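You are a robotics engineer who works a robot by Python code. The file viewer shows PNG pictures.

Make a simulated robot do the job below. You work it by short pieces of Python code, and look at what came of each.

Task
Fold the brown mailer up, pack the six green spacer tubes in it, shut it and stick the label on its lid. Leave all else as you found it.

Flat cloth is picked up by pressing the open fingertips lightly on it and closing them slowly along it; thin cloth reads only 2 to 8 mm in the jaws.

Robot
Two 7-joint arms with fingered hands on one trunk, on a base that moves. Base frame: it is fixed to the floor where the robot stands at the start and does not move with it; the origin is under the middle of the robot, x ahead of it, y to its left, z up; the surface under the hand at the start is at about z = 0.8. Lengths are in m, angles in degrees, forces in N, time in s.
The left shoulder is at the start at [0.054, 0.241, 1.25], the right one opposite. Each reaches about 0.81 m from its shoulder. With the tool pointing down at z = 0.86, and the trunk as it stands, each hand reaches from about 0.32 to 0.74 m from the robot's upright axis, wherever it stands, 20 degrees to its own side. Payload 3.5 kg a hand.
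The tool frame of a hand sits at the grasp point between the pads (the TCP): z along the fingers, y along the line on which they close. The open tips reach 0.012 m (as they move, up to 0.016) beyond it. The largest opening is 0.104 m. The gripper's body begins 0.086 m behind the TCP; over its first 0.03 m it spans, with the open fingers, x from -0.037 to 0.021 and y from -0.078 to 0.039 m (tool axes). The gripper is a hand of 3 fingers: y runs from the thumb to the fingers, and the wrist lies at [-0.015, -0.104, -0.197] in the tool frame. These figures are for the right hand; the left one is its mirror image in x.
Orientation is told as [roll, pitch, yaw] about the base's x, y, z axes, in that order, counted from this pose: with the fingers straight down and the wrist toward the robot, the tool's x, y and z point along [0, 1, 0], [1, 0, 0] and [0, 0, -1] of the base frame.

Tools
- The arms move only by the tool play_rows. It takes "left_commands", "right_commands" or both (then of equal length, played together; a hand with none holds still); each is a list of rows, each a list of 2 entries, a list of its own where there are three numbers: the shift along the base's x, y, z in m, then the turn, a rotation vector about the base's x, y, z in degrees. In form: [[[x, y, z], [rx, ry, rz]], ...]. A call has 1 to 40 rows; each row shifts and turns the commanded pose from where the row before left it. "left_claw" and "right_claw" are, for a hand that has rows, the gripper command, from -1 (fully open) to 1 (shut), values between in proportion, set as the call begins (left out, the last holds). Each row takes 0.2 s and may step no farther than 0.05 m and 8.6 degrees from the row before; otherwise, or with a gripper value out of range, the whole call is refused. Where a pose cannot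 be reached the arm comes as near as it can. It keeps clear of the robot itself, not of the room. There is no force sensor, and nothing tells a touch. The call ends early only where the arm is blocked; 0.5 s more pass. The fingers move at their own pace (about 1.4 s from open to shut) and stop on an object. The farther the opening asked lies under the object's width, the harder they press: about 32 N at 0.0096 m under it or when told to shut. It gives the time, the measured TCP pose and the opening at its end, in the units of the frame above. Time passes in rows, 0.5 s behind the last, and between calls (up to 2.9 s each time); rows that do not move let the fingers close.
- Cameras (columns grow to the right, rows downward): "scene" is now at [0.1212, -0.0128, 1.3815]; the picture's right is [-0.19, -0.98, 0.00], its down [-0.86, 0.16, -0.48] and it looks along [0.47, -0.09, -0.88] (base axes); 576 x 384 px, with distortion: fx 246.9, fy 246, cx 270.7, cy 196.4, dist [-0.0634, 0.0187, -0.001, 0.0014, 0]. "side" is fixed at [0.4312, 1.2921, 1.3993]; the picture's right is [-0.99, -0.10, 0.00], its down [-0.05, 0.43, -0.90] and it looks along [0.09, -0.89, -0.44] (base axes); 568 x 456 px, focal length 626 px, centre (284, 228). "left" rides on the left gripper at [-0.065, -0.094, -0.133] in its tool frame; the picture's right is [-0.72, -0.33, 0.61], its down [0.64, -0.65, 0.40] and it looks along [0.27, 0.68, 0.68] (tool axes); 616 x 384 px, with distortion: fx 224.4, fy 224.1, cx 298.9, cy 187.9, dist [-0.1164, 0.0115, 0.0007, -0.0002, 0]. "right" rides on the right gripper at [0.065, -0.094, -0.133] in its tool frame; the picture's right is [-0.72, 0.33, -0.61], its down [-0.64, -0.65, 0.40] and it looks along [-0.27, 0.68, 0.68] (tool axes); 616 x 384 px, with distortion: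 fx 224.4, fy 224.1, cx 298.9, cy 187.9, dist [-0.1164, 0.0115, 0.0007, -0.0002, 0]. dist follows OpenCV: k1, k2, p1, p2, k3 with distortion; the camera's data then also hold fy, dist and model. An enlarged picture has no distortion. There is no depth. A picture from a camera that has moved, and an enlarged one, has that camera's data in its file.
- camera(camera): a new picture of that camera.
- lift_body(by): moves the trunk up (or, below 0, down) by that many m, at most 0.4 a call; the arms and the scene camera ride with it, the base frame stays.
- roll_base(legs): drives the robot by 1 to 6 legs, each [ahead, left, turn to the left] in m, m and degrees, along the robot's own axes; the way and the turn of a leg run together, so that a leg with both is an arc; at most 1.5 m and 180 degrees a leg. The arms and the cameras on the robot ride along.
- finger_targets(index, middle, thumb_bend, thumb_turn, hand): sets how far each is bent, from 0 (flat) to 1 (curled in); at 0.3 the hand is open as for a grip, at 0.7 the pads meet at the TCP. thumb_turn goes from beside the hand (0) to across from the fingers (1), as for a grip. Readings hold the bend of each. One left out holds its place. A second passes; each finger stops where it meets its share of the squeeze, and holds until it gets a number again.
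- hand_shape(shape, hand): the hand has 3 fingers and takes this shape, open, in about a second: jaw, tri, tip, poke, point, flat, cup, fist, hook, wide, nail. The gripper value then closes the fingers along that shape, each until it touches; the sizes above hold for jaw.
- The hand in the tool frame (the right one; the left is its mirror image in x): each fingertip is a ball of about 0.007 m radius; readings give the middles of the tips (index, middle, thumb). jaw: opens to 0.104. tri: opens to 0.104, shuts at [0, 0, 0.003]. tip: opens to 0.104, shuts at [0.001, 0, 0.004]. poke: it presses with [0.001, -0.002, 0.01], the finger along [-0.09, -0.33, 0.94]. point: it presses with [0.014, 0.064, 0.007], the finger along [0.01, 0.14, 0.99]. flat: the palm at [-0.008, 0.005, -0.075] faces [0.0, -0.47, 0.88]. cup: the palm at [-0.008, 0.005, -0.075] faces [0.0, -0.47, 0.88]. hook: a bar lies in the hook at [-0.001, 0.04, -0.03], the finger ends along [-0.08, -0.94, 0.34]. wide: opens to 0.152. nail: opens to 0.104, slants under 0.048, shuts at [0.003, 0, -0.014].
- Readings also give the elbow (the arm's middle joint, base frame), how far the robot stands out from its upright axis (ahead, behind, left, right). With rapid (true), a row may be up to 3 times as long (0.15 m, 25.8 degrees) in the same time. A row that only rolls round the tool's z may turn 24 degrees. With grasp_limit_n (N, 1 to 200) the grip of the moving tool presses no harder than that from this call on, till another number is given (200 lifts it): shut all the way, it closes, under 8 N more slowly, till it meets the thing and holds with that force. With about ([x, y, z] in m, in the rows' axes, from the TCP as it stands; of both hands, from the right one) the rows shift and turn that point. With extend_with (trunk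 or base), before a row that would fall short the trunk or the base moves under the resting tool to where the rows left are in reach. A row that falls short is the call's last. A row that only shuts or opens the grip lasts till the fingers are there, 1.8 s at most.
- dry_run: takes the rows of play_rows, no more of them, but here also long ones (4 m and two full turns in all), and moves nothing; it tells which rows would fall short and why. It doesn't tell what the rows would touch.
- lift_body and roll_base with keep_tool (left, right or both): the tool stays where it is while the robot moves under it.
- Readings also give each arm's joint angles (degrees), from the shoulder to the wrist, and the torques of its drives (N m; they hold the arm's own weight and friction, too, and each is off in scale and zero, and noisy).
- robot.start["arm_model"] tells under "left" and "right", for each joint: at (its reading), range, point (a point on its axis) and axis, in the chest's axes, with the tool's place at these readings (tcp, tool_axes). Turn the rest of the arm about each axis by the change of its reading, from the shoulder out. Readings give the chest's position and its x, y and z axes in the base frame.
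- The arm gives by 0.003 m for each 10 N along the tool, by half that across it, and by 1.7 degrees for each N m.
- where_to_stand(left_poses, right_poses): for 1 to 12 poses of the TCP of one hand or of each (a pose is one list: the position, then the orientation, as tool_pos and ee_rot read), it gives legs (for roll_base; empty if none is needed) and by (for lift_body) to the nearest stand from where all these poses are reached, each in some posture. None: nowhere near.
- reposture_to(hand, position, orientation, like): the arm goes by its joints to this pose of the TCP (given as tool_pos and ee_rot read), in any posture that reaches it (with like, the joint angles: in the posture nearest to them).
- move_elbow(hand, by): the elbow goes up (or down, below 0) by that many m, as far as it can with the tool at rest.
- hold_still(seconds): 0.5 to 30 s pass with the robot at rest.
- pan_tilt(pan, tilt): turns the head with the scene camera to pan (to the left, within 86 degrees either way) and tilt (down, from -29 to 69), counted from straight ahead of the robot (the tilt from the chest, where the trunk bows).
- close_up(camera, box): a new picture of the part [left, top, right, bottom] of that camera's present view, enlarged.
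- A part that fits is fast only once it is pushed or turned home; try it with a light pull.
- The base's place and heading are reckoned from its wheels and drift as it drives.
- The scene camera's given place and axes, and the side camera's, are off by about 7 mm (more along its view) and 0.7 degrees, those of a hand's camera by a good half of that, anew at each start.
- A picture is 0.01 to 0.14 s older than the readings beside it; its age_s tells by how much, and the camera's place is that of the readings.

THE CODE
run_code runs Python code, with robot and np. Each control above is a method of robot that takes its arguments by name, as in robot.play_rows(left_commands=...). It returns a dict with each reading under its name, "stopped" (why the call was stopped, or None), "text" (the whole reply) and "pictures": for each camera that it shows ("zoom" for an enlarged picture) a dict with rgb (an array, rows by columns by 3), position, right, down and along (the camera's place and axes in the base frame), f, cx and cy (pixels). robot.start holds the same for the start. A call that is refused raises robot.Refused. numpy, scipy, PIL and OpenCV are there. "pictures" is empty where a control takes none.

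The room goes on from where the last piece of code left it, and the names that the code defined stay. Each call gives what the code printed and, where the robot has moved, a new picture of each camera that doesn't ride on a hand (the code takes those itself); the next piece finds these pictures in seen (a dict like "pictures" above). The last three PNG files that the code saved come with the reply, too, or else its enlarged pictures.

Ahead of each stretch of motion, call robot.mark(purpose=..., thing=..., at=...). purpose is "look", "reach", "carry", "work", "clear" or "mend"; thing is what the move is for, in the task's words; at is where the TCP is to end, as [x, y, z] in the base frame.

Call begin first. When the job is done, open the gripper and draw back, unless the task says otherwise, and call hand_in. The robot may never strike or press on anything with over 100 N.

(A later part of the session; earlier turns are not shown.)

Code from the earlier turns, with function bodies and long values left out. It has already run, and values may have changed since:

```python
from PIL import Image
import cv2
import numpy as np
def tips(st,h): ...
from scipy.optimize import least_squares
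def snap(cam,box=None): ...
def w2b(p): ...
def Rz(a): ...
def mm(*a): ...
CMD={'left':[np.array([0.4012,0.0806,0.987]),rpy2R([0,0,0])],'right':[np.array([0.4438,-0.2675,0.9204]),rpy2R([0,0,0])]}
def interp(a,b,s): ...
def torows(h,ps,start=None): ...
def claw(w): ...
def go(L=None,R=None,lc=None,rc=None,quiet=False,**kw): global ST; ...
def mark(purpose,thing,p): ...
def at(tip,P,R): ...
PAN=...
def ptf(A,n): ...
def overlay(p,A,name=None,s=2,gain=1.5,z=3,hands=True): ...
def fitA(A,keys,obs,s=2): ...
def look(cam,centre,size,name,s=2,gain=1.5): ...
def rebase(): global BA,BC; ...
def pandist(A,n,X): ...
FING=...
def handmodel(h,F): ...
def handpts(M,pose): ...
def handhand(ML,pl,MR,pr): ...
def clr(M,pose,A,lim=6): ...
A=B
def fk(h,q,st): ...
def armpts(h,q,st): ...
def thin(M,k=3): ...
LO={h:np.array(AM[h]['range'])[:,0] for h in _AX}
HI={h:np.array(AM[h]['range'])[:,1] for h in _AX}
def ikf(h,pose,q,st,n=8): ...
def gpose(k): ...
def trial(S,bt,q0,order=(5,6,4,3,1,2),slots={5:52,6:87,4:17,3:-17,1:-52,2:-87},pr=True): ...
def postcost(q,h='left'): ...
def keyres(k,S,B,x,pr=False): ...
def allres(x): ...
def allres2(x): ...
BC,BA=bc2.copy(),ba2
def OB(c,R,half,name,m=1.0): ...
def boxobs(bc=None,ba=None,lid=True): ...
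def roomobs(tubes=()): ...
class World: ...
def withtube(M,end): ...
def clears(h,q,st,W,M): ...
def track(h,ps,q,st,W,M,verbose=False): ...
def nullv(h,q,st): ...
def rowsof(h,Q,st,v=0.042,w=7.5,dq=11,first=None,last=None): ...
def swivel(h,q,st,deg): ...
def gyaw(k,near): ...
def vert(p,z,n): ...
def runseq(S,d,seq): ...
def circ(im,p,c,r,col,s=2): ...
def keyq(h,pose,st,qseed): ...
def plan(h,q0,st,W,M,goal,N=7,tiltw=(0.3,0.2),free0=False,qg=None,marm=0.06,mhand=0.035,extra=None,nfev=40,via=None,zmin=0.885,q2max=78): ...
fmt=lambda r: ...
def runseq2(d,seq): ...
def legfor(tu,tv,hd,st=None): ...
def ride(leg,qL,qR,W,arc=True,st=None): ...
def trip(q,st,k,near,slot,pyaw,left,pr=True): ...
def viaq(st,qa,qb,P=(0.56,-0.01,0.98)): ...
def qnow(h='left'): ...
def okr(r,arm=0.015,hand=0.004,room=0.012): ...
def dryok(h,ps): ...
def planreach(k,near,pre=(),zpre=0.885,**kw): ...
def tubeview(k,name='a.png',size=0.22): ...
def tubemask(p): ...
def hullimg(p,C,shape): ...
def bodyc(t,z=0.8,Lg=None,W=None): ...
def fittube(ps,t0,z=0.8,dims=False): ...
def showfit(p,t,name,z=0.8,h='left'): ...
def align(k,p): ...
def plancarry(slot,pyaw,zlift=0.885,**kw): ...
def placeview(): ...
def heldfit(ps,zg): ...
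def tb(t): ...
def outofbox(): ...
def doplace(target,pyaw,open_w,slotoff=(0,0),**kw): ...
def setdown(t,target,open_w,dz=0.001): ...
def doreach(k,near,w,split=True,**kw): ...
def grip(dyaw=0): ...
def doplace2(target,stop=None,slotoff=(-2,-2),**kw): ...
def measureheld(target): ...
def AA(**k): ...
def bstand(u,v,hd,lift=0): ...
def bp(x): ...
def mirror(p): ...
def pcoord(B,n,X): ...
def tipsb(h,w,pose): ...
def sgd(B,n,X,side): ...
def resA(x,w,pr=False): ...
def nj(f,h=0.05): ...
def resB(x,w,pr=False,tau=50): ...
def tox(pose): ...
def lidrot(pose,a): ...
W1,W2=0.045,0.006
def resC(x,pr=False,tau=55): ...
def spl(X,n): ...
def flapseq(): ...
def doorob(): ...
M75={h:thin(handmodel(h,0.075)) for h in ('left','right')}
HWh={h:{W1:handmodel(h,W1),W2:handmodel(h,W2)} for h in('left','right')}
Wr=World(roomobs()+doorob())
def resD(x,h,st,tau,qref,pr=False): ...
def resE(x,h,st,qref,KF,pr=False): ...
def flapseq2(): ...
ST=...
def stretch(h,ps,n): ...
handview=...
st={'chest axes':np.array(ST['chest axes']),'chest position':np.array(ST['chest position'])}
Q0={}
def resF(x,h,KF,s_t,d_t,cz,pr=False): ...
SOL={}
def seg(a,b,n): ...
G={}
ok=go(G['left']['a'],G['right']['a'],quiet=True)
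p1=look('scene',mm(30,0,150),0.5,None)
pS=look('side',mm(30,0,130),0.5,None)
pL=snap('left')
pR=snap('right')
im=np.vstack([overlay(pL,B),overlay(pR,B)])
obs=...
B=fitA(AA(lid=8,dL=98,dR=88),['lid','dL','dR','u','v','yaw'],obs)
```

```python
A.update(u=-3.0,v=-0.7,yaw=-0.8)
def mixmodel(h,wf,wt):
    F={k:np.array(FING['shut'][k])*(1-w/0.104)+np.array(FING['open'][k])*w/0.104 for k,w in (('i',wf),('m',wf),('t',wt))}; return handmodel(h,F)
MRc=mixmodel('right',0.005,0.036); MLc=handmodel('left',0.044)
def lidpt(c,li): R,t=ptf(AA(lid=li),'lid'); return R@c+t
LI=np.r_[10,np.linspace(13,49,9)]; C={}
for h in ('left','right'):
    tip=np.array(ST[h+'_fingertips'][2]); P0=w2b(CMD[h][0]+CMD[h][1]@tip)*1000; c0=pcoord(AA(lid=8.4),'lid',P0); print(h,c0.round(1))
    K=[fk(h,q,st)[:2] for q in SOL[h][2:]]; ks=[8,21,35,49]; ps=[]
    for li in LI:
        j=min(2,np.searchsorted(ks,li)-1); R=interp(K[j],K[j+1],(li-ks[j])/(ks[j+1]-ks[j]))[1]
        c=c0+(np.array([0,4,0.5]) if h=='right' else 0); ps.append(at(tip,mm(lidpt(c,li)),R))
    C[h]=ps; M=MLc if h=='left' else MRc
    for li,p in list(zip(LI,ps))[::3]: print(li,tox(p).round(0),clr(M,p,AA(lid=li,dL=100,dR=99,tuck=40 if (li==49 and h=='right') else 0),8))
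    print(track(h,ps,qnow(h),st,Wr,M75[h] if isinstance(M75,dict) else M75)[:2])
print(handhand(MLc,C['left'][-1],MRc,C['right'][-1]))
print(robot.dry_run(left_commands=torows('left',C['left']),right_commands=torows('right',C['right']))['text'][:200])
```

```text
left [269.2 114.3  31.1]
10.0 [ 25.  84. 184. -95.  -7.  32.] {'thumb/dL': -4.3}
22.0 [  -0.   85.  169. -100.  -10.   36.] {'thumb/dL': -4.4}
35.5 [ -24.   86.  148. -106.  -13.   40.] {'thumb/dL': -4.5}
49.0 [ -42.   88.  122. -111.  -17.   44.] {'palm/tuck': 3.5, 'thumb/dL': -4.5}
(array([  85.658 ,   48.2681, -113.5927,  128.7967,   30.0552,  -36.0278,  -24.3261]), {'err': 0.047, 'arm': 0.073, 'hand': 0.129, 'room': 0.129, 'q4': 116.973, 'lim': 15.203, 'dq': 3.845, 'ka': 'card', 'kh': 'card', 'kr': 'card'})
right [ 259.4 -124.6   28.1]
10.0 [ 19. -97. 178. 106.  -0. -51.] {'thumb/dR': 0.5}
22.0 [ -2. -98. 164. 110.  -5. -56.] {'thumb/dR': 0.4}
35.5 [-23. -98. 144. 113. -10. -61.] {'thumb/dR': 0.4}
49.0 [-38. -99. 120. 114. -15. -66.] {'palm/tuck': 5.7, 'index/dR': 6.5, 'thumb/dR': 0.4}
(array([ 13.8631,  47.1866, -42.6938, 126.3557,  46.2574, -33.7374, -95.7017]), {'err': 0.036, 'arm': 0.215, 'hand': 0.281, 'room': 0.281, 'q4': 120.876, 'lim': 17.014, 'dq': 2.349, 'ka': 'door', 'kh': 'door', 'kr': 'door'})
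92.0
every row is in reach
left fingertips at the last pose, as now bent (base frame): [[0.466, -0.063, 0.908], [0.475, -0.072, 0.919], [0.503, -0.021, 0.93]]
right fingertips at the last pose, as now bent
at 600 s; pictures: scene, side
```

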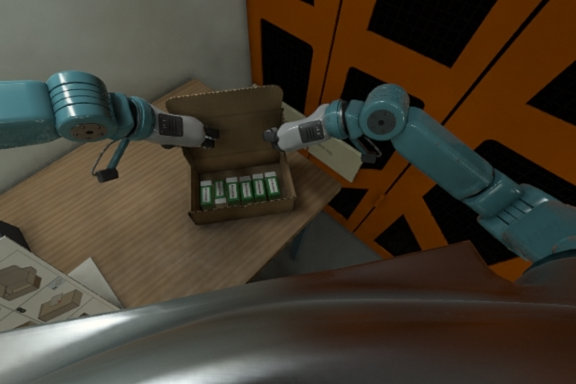

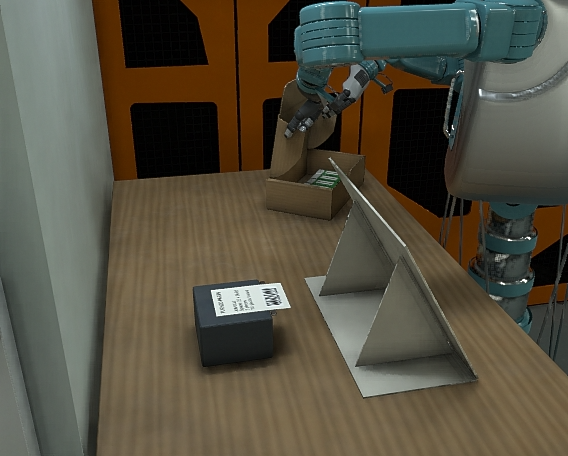

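```python
mark('work','lid of the mailer',C['left'][-1][0])
go(C['left'][:7],C['right'][:7])
B=AA(lid=35.5,dL=100,dR=98)
def views(B,c=(0,0,130),size=0.5,clean=False):
    global p1,pS,pL,pR
    p1=look('scene',mm(*c),size,None); pS=look('side',mm(*c),size,None); pL=snap('left'); pR=snap('right')
    B=None if clean else B
    handview(p1,'a1.png',B,gain=1.8); handview(pS,'a2.png',B,gain=1.4)
    Image.fromarray(np.vstack([overlay(pL,B,gain=1.8),overlay(pR,B,gain=1.9)])).save('a3.png')
views(B)
```

```text
left tcp(box) [-23.5  86.3 150.4] dev [ 0.5 -0.   2.2] rotdev [0.1 0.2 0.2] w 0.0447 jaw [0.53, 0.53, 0.53, 1.0]
    tips(box) [[-33.6, 60.0, 136.7], [-20.8, 54.9, 148.3], [-14.4, 113.8, 154.9]] q [90.8, 47.3, -111.3, 126.8, 42.2, -36.5, -22.6]
right tcp(box) [-22.6 -97.7 145.7] dev [0.3 0.5 1.7] rotdev [ 0.1 -0.1 -0.1] w 0.0057 jaw [0.68, 0.68, 0.68, 1.0]
    tips(box) [[-25.6, -88.7, 136.6], [-18.1, -83.5, 151.1], [-16.1, -106.3, 145.4]] q [18.9, 45.8, -40.4, 126.7, 51.9, -40.0, -88.7]
at 602 s; pictures: scene, side, a1.png, a2.png, a3.png
```

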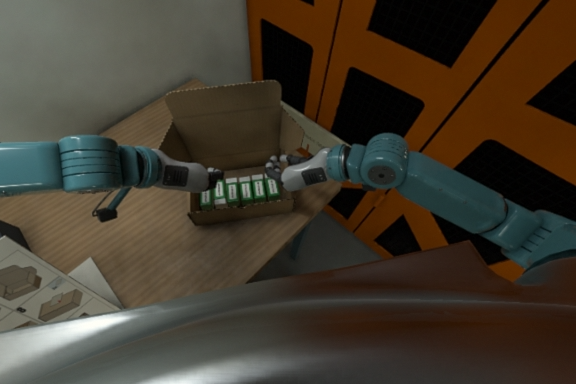

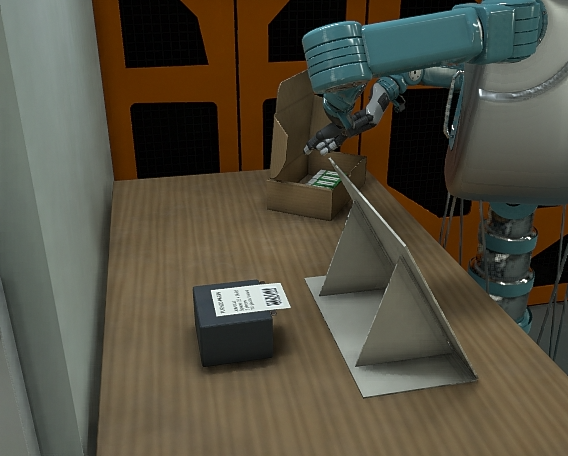

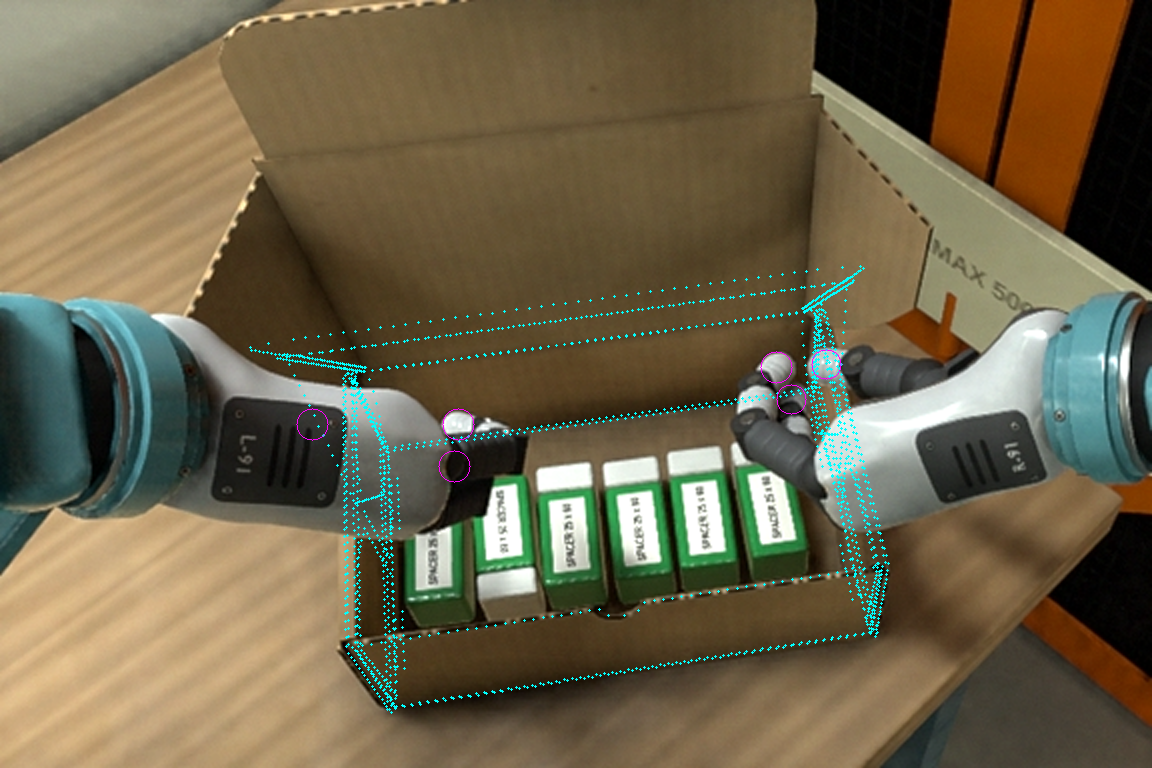

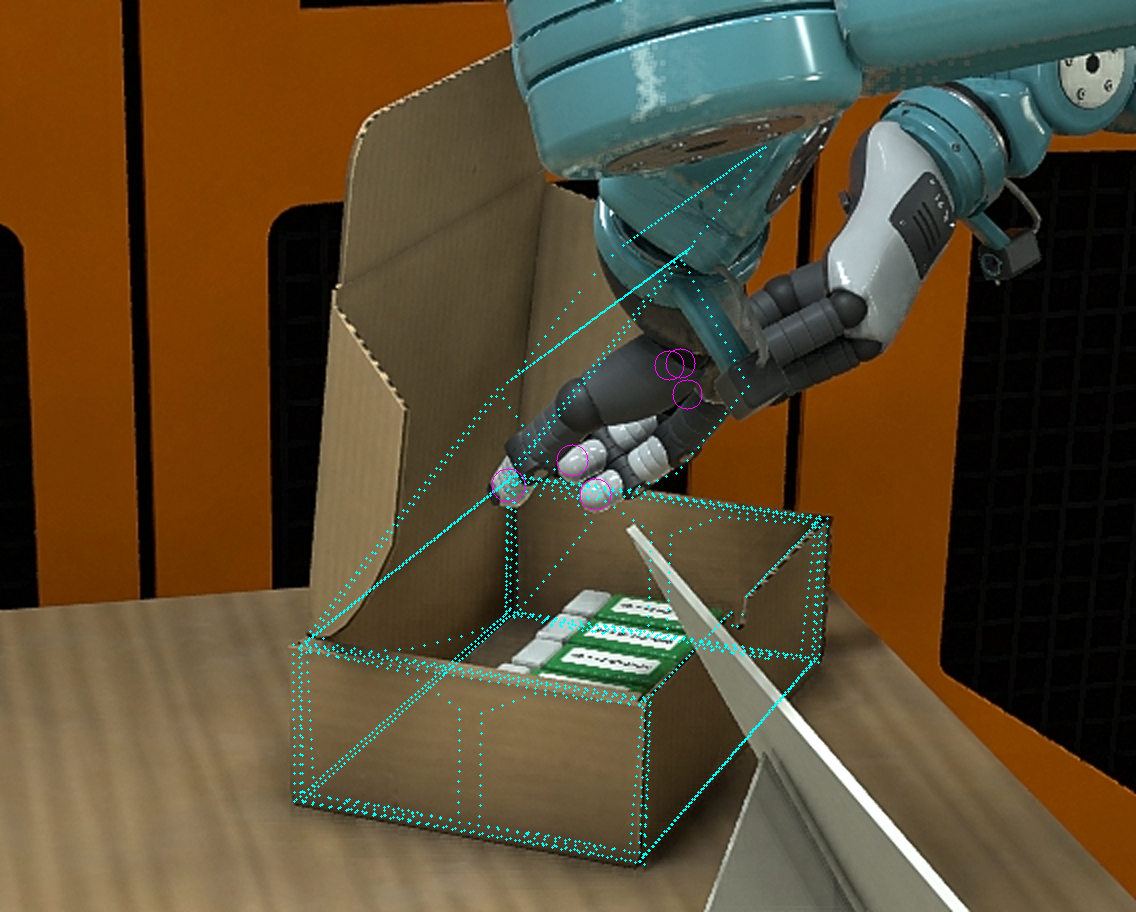

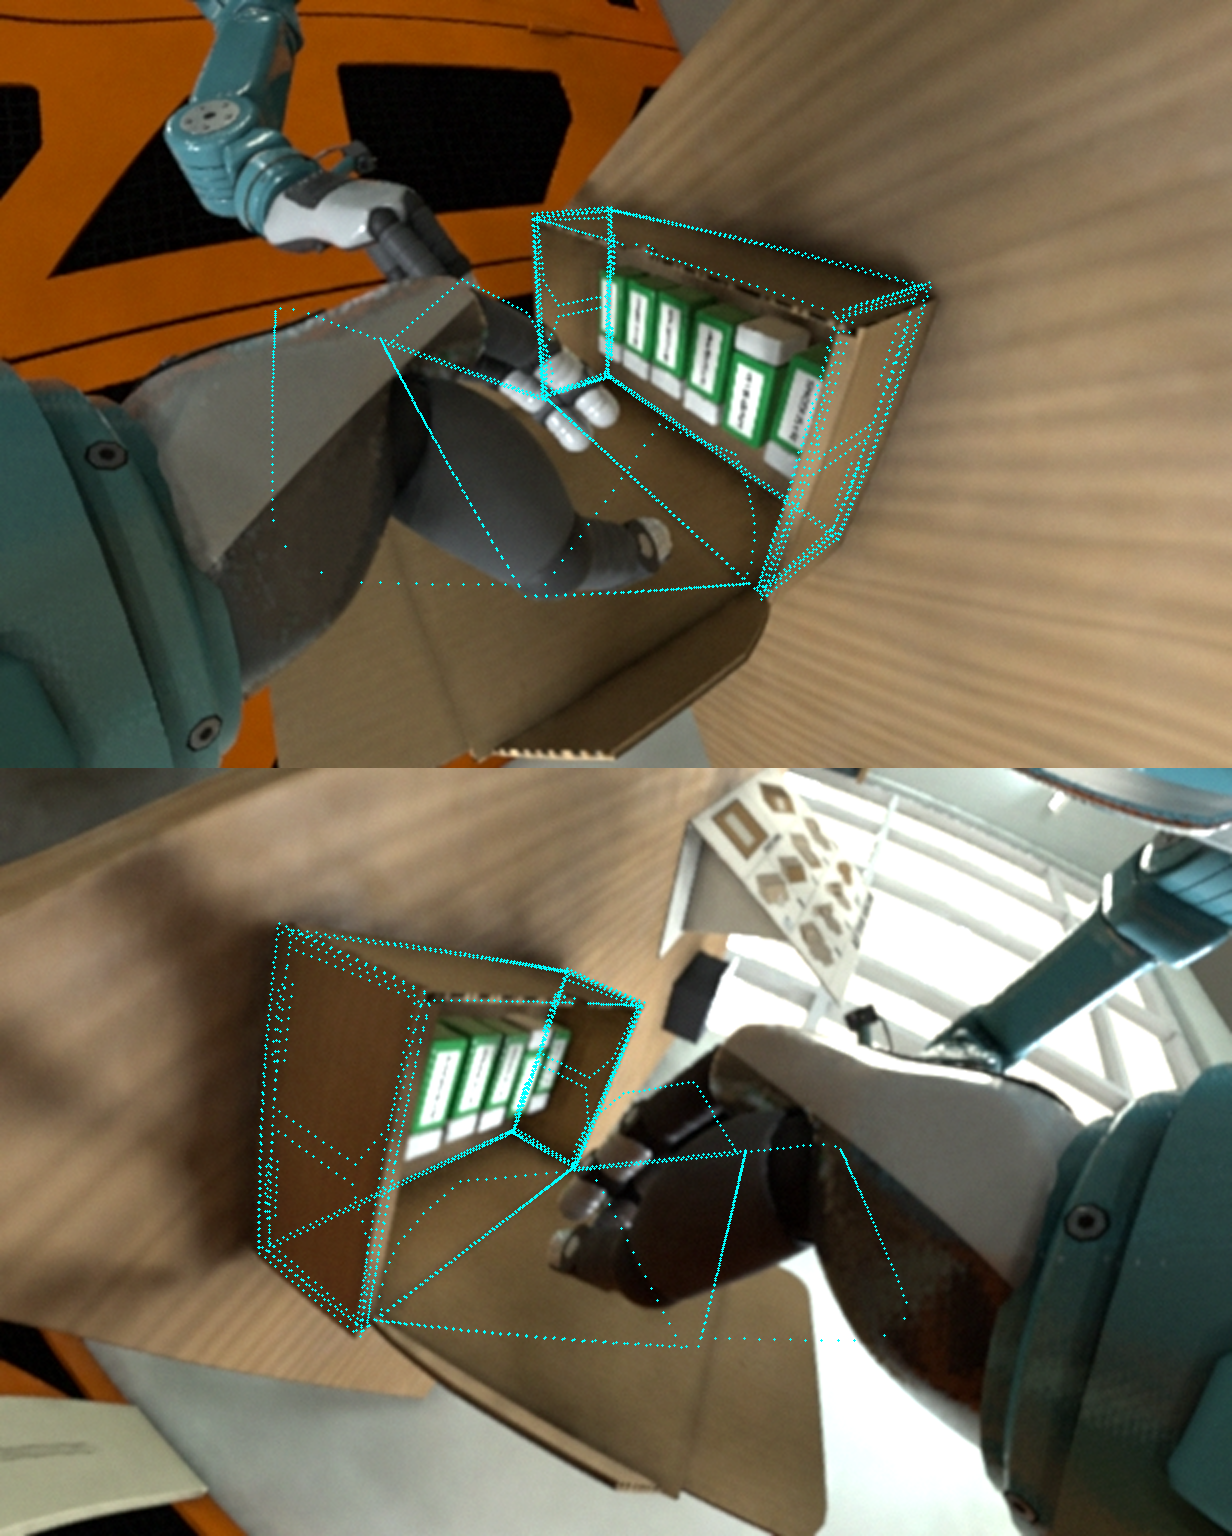

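```python
print(ST['left_fingertips'],ST['right_fingertips'])
a=look('left',mm(72,116,78),0.09,None); b=look('right',mm(72,-116,78),0.09,None); c=look('side',mm(60,116,85),0.12,None); d=look('scene',mm(70,-116,80),0.12,None)
f=lambda p,g:cv2.resize(np.clip(p['rgb']*g,0,255).astype(np.uint8),(900,570),interpolation=cv2.INTER_CUBIC)
Image.fromarray(np.vstack([np.hstack([f(a,2.2),f(b,2.4)]),np.hstack([f(c,1.7),f(d,2.2)])])).save('a1.png')
a=look('left',mm(72,-116,78),0.12,None); b=look('right',mm(72,116,78),0.12,None)
Image.fromarray(np.hstack([f(a,2.4),f(b,2.6)])).save('a2.png')
Image.fromarray(np.vstack([overlay(p1,None,gain=1.8)[:, :1136],overlay(pS,None,gain=1.4)])).save('a3.png')
```

```text
[[-0.0064, 0.0304, 0.0036], [0.0115, 0.0292, 0.0035], [-0.0005, -0.0292, 0.0026]] [[0.0061, 0.0108, 0.0042], [-0.011, 0.0103, 0.0049], [0.0004, -0.0103, 0.0034]]
at 602 s; pictures: a1.png, a2.png, a3.png
```

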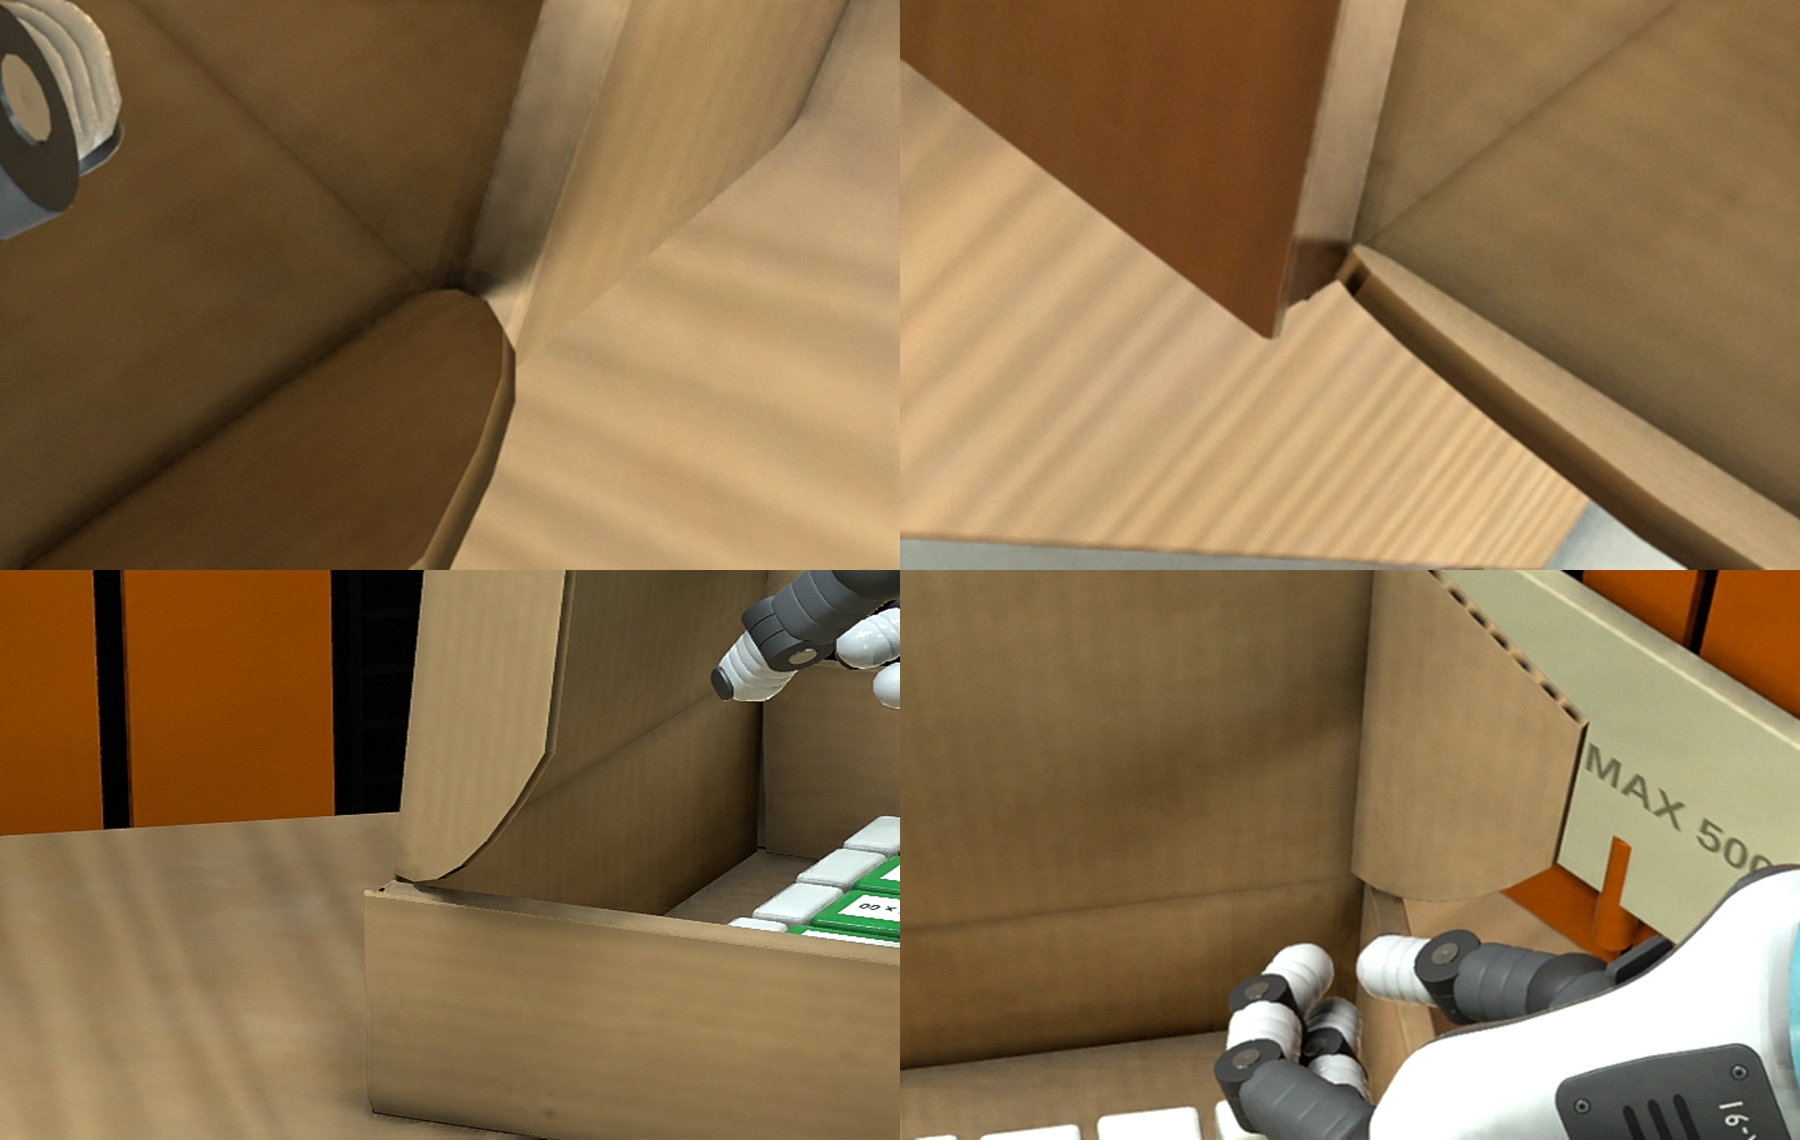

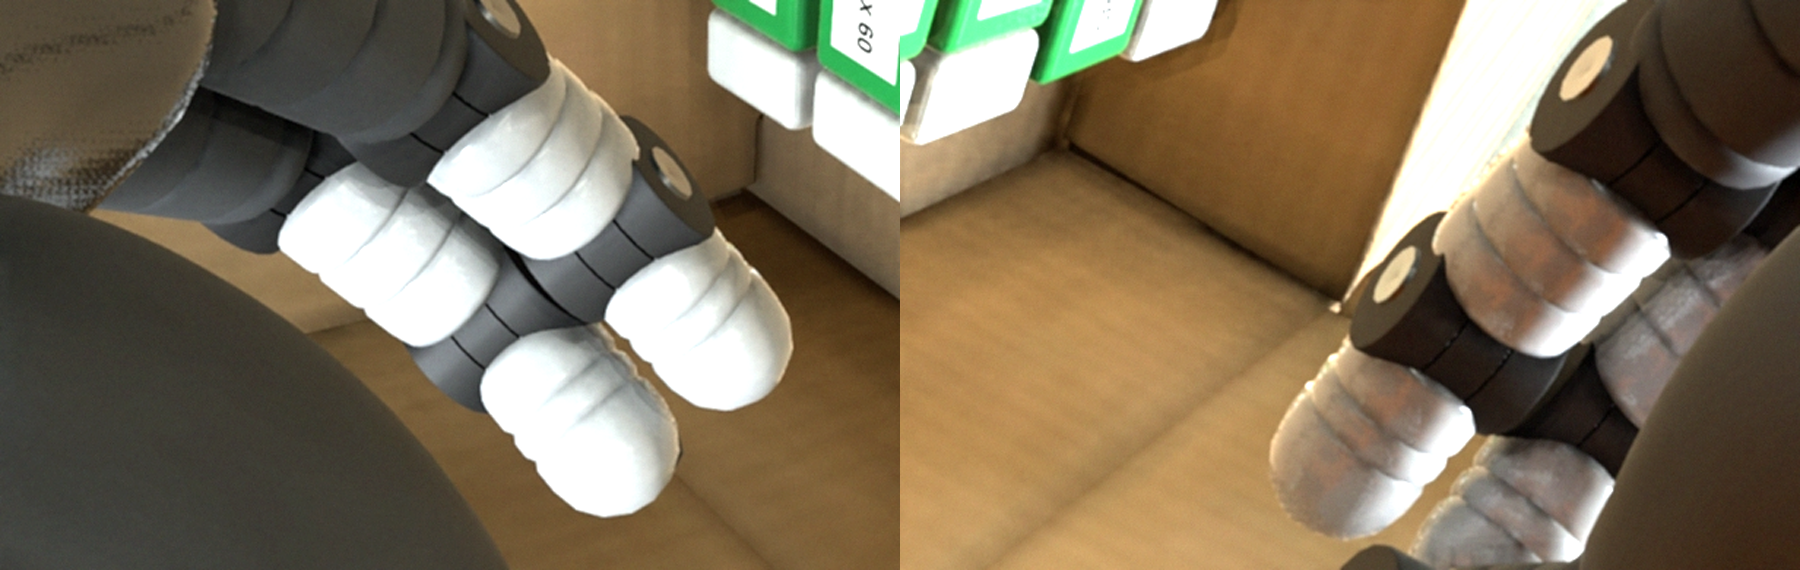

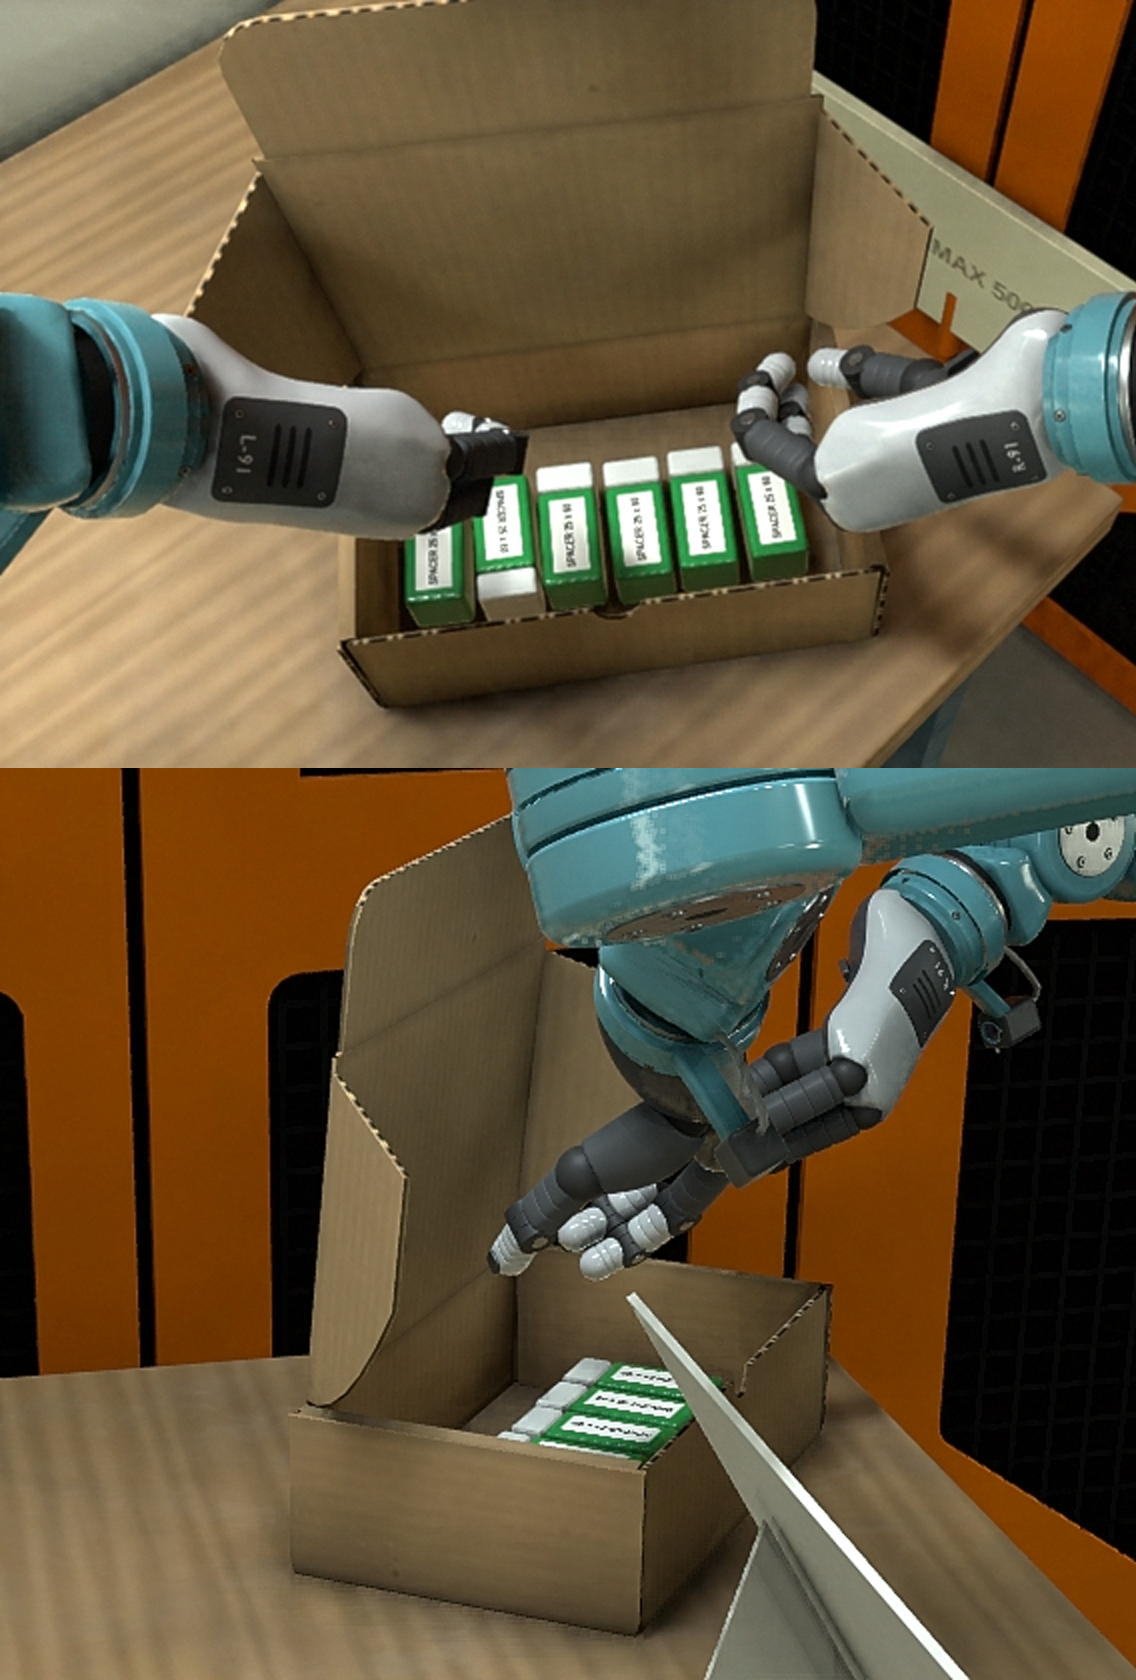

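```python
obs=[(p1,'dL',(299,114.3),(259,173)),(p1,'dR',(299,-114.3),(822,108)),(p1,'dR',(276.5,-178),(932,228)),(p1,'dR',(219.7,-178),(917,307)),(p1,'dR',(154.5,-114.3),(807,314)),
(pS,'dL',(276.5,178),(407,1178-768)),(pS,'dL',(219.7,178),(396,1310-768)),(pS,'dL',(299,114.3),(336,1074-768)),(pS,'dL',(154.5,114.3),(309,1403-768)),(pS,'dR',(299,-114.3),(553,952-768)),
(pS,'oL',(-80.5,125.5),(640,1634-768)),(pS,'oL',(80.5,125.5),(292,1571-768)),(p1,'F',(-151.3,122.3),(342,644)),(p1,'F',(-151.3,-122.3),(883,567))]
B=fitA(AA(lid=3,dL=52,dR=48),['lid','dL','dR','u','v','yaw'],obs)
handview(p1,'a1.png',B,gain=1.8); handview(pS,'a2.png',B,gain=1.4)
Image.fromarray(np.vstack([overlay(pL,B),overlay(pR,B)])).save('a3.png')
print(LO,HI)
```

```text
{'lid': 5.7, 'dL': 54.0, 'dR': 48.9, 'u': -4.2, 'v': 0.1, 'yaw': -1.8} res [2.  2.1 1.2 0.3 1.7 0.8 1.  0.3 2.1 3.4 0.2 1.5 2.2 3.2]
{'left': array([ -66.,  -23., -147.,    2., -164., -115., -172.]), 'right': array([ -66.,  -23., -147.,    2., -164., -115., -172.])} {'left': array([170., 147., 147., 144., 164., 115., 172.]), 'right': array([170., 147., 147., 144., 164., 115., 172.])}
at 602 s; pictures: a1.png, a2.png, a3.png
```

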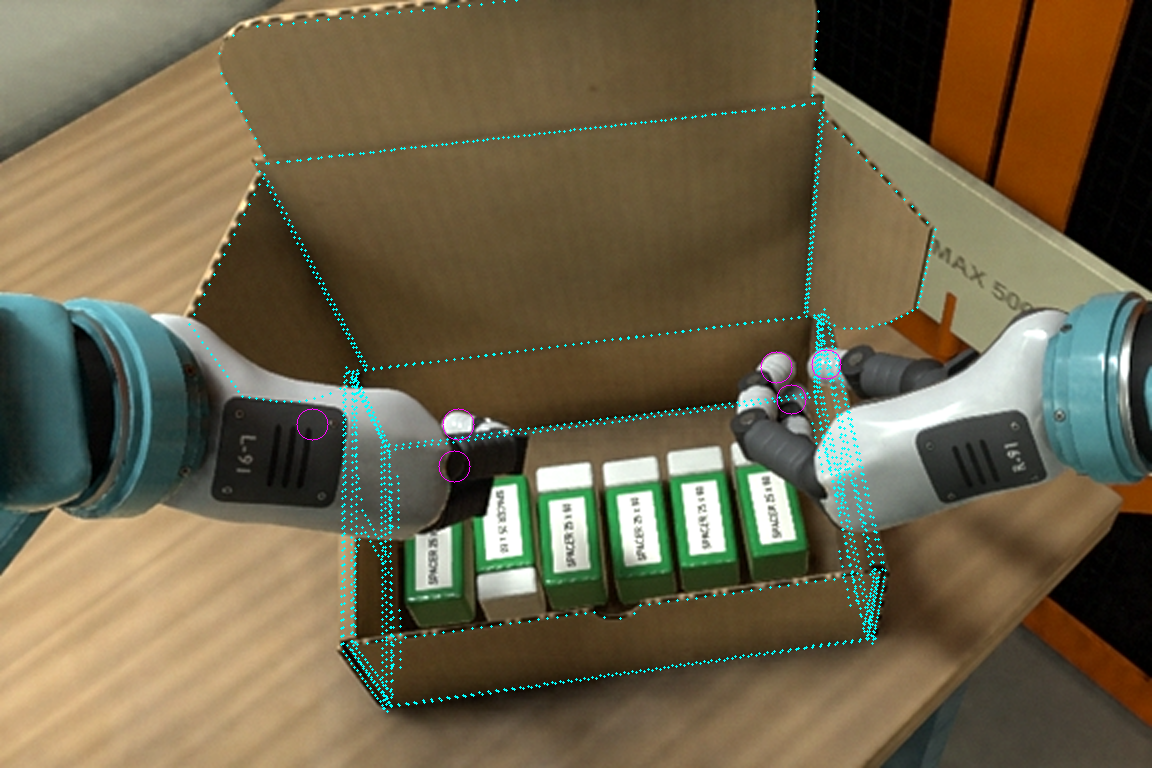

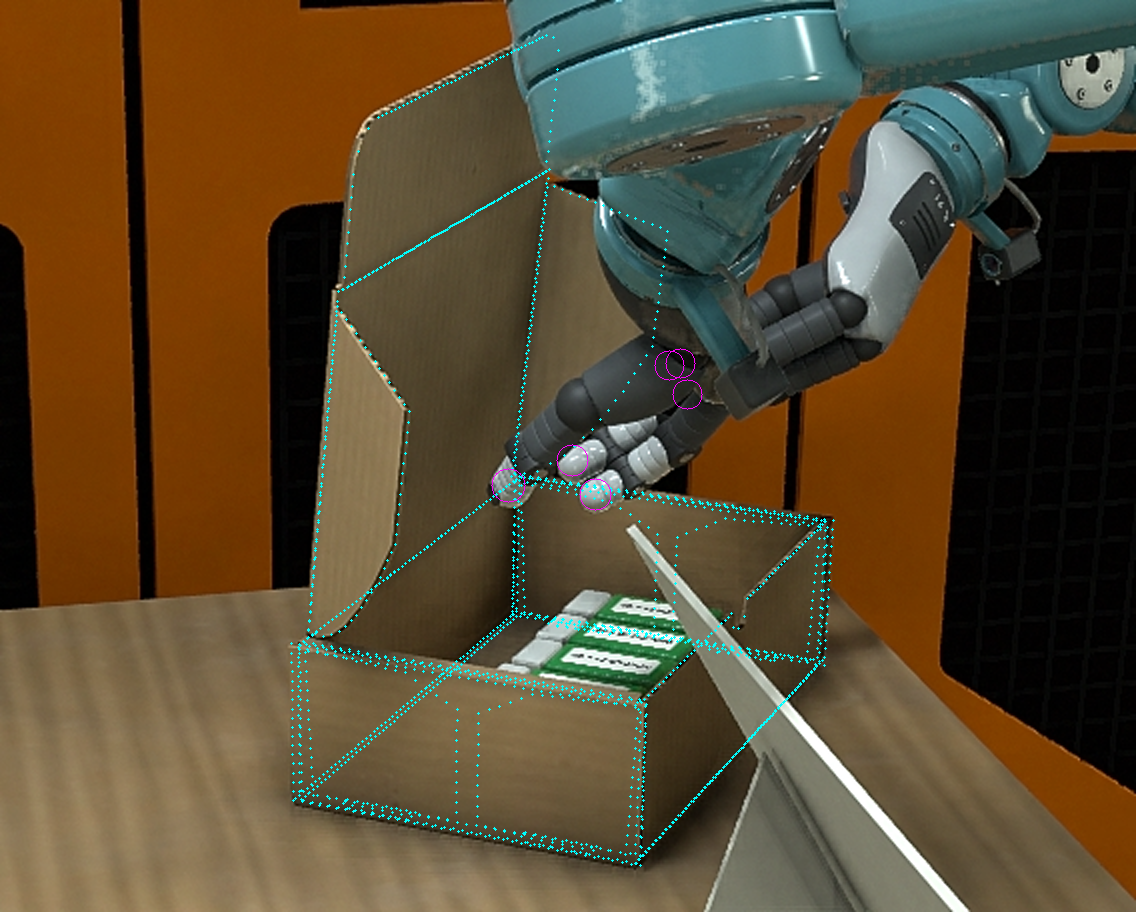

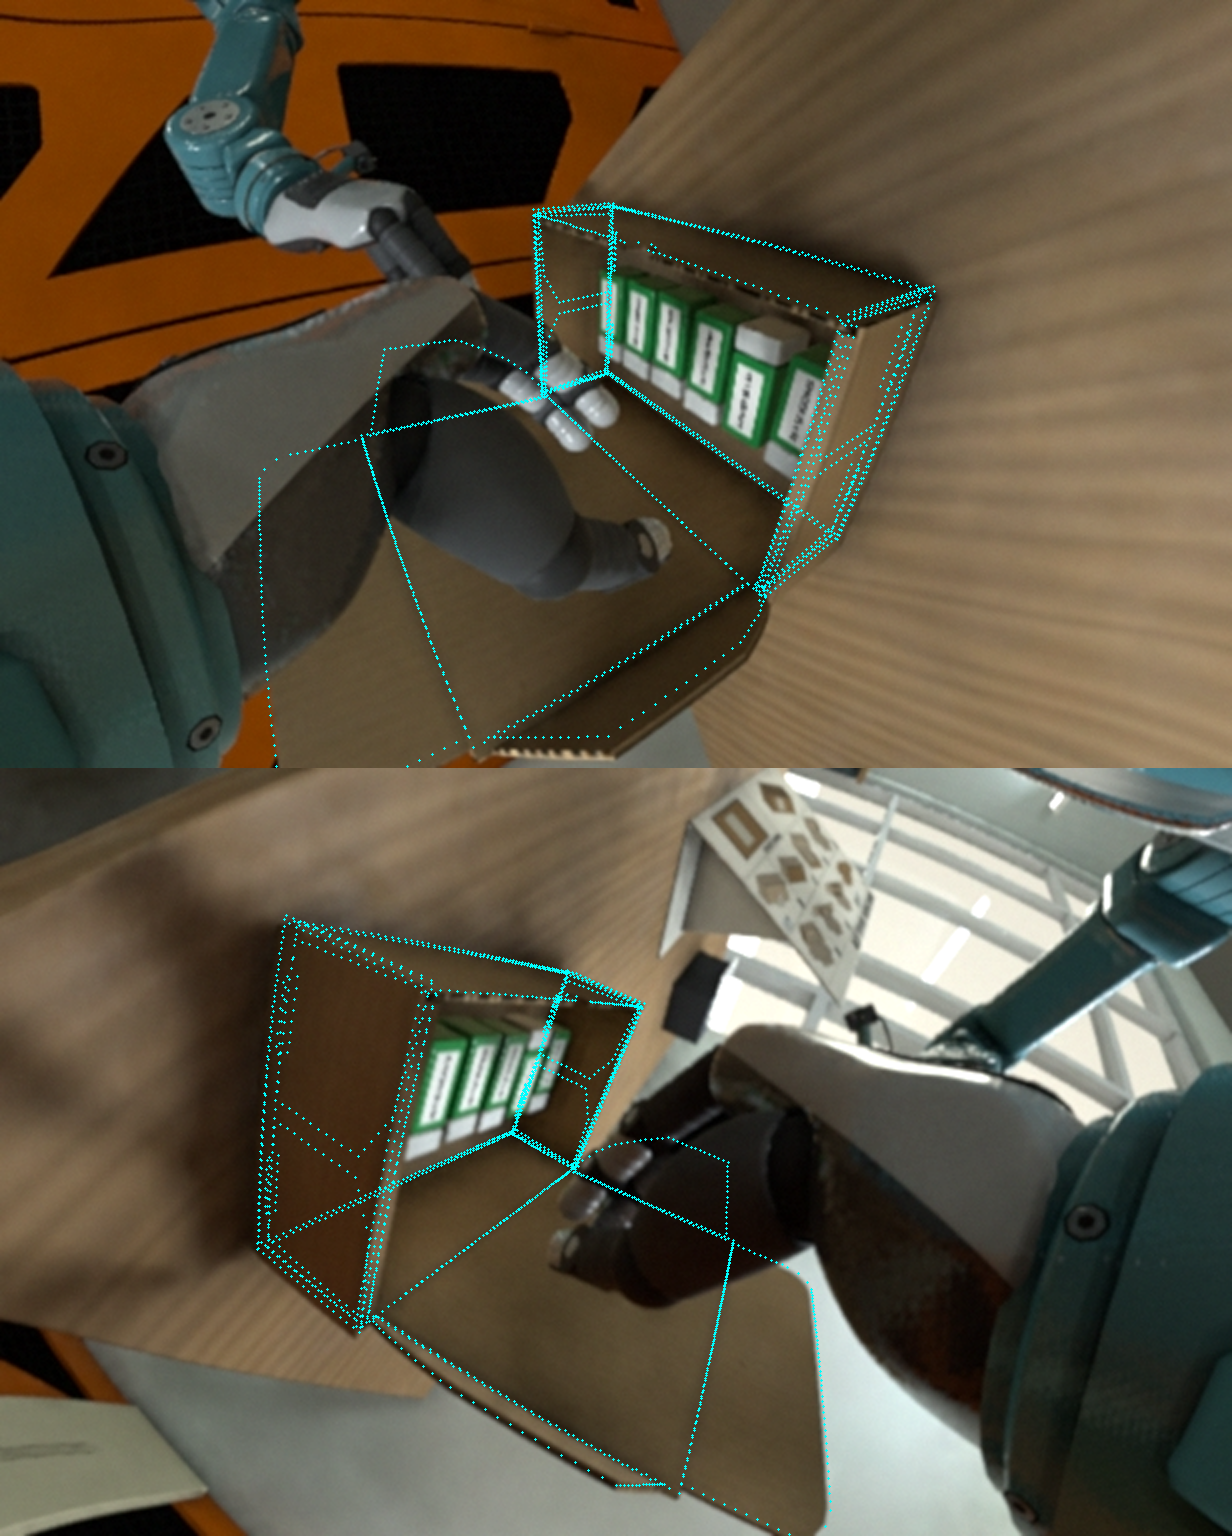

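```python
A.update(u=-4.0,v=0.1,yaw=-1.4); rebase()
L0=5.7; PH0={'left':53,'right':49}
for h in HWh:
    for w in (0.003,0.04): HWh[h][w]=thin(handmodel(h,w))
for h in ('left','right'):
    q=qnow(h)
    for _ in range(5): q,e=ikf(h,CMD[h],q,st)
    Q0[h]=q
def resP(x,h,st,tau,LF,qref,pr=False):
    o=[]; s_t,d_t=x[-2:]; Q=x[:-2].reshape(-1,7); sg=1 if h=='left' else -1; dn='dL' if h=='left' else 'dR'; S=np.array([1,sg,1]); Rs=[]; sp=[]
    KFp=[(L0,PH0[h]),(L0+1,74),(L0+3,97),((L0+3)*2/3+LF/3,97),((L0+3)/3+LF*2/3,97),(LF,97)]
    for i,(li,ph) in enumerate(KFp):
        q=Q[i]; p,R,pts,P,r=armpts(h,q,st); pose=(p,R); M=HWh[h][0.003]; th=M[0]=='thumb'; fi=(M[0]=='index')|(M[0]=='middle'); last=i==len(KFp)-1
        Bq=AA(**{dn:ph,'lid':li,'tuck':tau if last else 0}); X=handpts(M,pose); T=tipsb(h,0.003,pose); g=pcoord(Bq,dn,T)*S-[151.5,114.3,0]; c=(g[2]*2+g[0]+g[1])/4
        Rf=ptf(Bq,dn)[0].T@Rz(-BA)@R      # tool axes in the flap frame
        mis=np.degrees(np.arcsin(np.clip(Rf[2,[0,2]],-1,1))); spin=np.degrees(np.arctan2(-Rf[1,2]*sg,-Rf[0,2])); sp.append(spin)
        dd=np.where(th,sgd(Bq,dn,X,-1),sgd(Bq,dn,X,1))-M[2]; dl=sgd(Bq,'lid',X,1)-M[2]; dt=sgd(Bq,'tuck',X,1)-M[2]
        o+=[np.r_[(c[0]-s_t)*.8,(c[1]-d_t)*.8,(c[2]-1.5)*2,mis*0.08,max(0,abs(mis[0])-9)*0.5,max(0,abs(mis[1])-14)*0.5,max(0,-Rf[2,1])*100,np.maximum(0,-3-dd)*.3,np.maximum(0,6-dl)*.5,np.maximum(0,6-dt)*.5,
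             np.maximum(0,g[:,0]-(147.5-0.353*g[:,1])+9)*.7,np.maximum(0,g[:,1]-54)*.7]]
        if i==0:
            M2=HWh[h][0.04]; X2=handpts(M2,pose); o+=[np.maximum(0,6-sgd(Bq,'lid',X2,1)+M2[2])*.5]
        if last: o+=[np.maximum(0,7-np.minimum(pandist(Bq,'s'+dn[1],X),pandist(Bq,'F',X))+M[2])*.5]
        ca=(Wr.d(P)-r).min(); o+=[[max(0,0.06-ca)*200,max(0,45-q[3])*.1,max(0,q[3]-128)*.1,max(0,q[5]+20)*0.1,max(0,q[1]-72)*.1],np.maximum(0,LO[h]+13-q)*.25,np.maximum(0,q-HI[h]+13)*.25]; Rs.append(R)
        if pr: print(round(li),round(ph),tox(pose).round(0),q.round(0),'c',c.round(0),'mis',mis.round(0),'spin %.0f'%spin,'arm %.3f'%ca,{k:v for k,v in clr(M,pose,Bq,6).items() if not k.endswith(dn)})
    D=np.diff(Q,axis=0); o+=[D.ravel()*0.02,np.diff(Q,2,axis=0).ravel()*0.02,[nullv(h,(a+b)/2,st)@(b-a)*0.5 for a,b in zip(Q[:-1],Q[1:])],np.diff(sp)*0.1]
    o+=[[(s_t-105)*0.1,(d_t-45)*0.3,nullv(h,(Q[0]+qref)/2,st)@(Q[0]-qref)*0.3],(Q[0]-qref)*0.01]
    return np.concatenate(o)
import time
SP={}
for h,tau in (('left',0),('right',70)):
    t0=time.time(); x0=np.r_[np.array([SOL[h][i] for i in (0,1,2,3,4,5)]).ravel(),105,45]
    s=least_squares(resP,x0,args=(h,st,tau,49,Q0[h]),diff_step=1e-4,max_nfev=35); SP[h]=s.x
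    print(h,tau,round(s.cost,1),s.x[-2:],time.time()-t0); resP(s.x,h,st,tau,49,Q0[h],pr=True)
```

```text
box at [ 0.4953 -0.1376] -17.9
left 0 4.2 [109.0385  45.3084] 14.427701950073242
6 53 [  30.  142.  182. -118.  -12.   21.] [ 101.   45. -109.  101.  112.  -49.  -84.] c [109.  45.   2.] mis [ -5. -11.] spin 15 arm 0.155 {}
7 74 [ 21. 126. 180. -99.  -7.  20.] [ 104.   45. -114.  108.  101.  -37.  -54.] c [109.  45.   2.] mis [-5. -7.] spin 12 arm 0.152 {}
9 97 [ 16. 108. 178. -82.  -0.  17.] [ 105.   45. -117.  113.   83.  -29.  -19.] c [109.  45.   1.] mis [-1. -2.] spin 8 arm 0.147 {}
22 97 [ -6. 108. 161. -82.  -1.  24.] [  99.   49. -115.  122.   54.  -32.    0.] c [109.  45.   2.] mis [ 0. -4.] spin 2 arm 0.118 {}
36 97 [-24. 108. 139. -83.  -3.  34.] [  87.   51. -111.  129.   28.  -40.    9.] c [109.  45.   2.] mis [ 3. -7.] spin -2 arm 0.083 {}
49 97 [-36. 108. 113. -84.  -9.  45.] [  78.   48. -112.  132.    6.  -53.   12.] c [109.  45.   2.] mis [  9. -11.] spin -3 arm 0.058 {'palm/tuck': 5.7}
right 70 2.7 [102.1792  45.8058] 13.543502807617188
6 49 [  31. -145.  174.  124.   -8.  -38.] [ 44.  44. -41. 108.  85. -69. -95.] c [102.  46.   1.] mis [ 3. -7.] spin 33 arm 0.180 {}
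7 74 [  20. -127.  172.  106.   -3.  -40.] [ 36.  44. -39. 120.  66. -59. -69.] c [102.  46.   2.] mis [-0. -1.] spin 33 arm 0.193 {}
9 97 [  15. -108.  170.   91.    6.  -43.] [ 25.  39. -35. 126.  44. -53. -50.] c [102.  46.   1.] mis [-3.  9.] spin 34 arm 0.228 {}
22 97 [  -5. -108.  153.   89.    6.  -55.] [  9.  37. -33. 131.  22. -42. -50.] c [102.  46.   1.] mis [0. 6.] spin 33 arm 0.272 {}
36 97 [ -21. -108.  131.   87.    5.  -68.] [ -5.  31. -32. 128.   3. -27. -55.] c [102.  46.   1.] mis [-1.  3.] spin 33 arm 0.330 {}
49 97 [ -32. -108.  106.   87.   -4.  -82.] [-14.  24. -30. 121. -14. -12. -64.] c [102.  46.   1.] mis [-9. -0.] spin 33 arm 0.382 {'middle/tuck': 5.6}
at 602 s; pictures: none, as the robot has not moved
```

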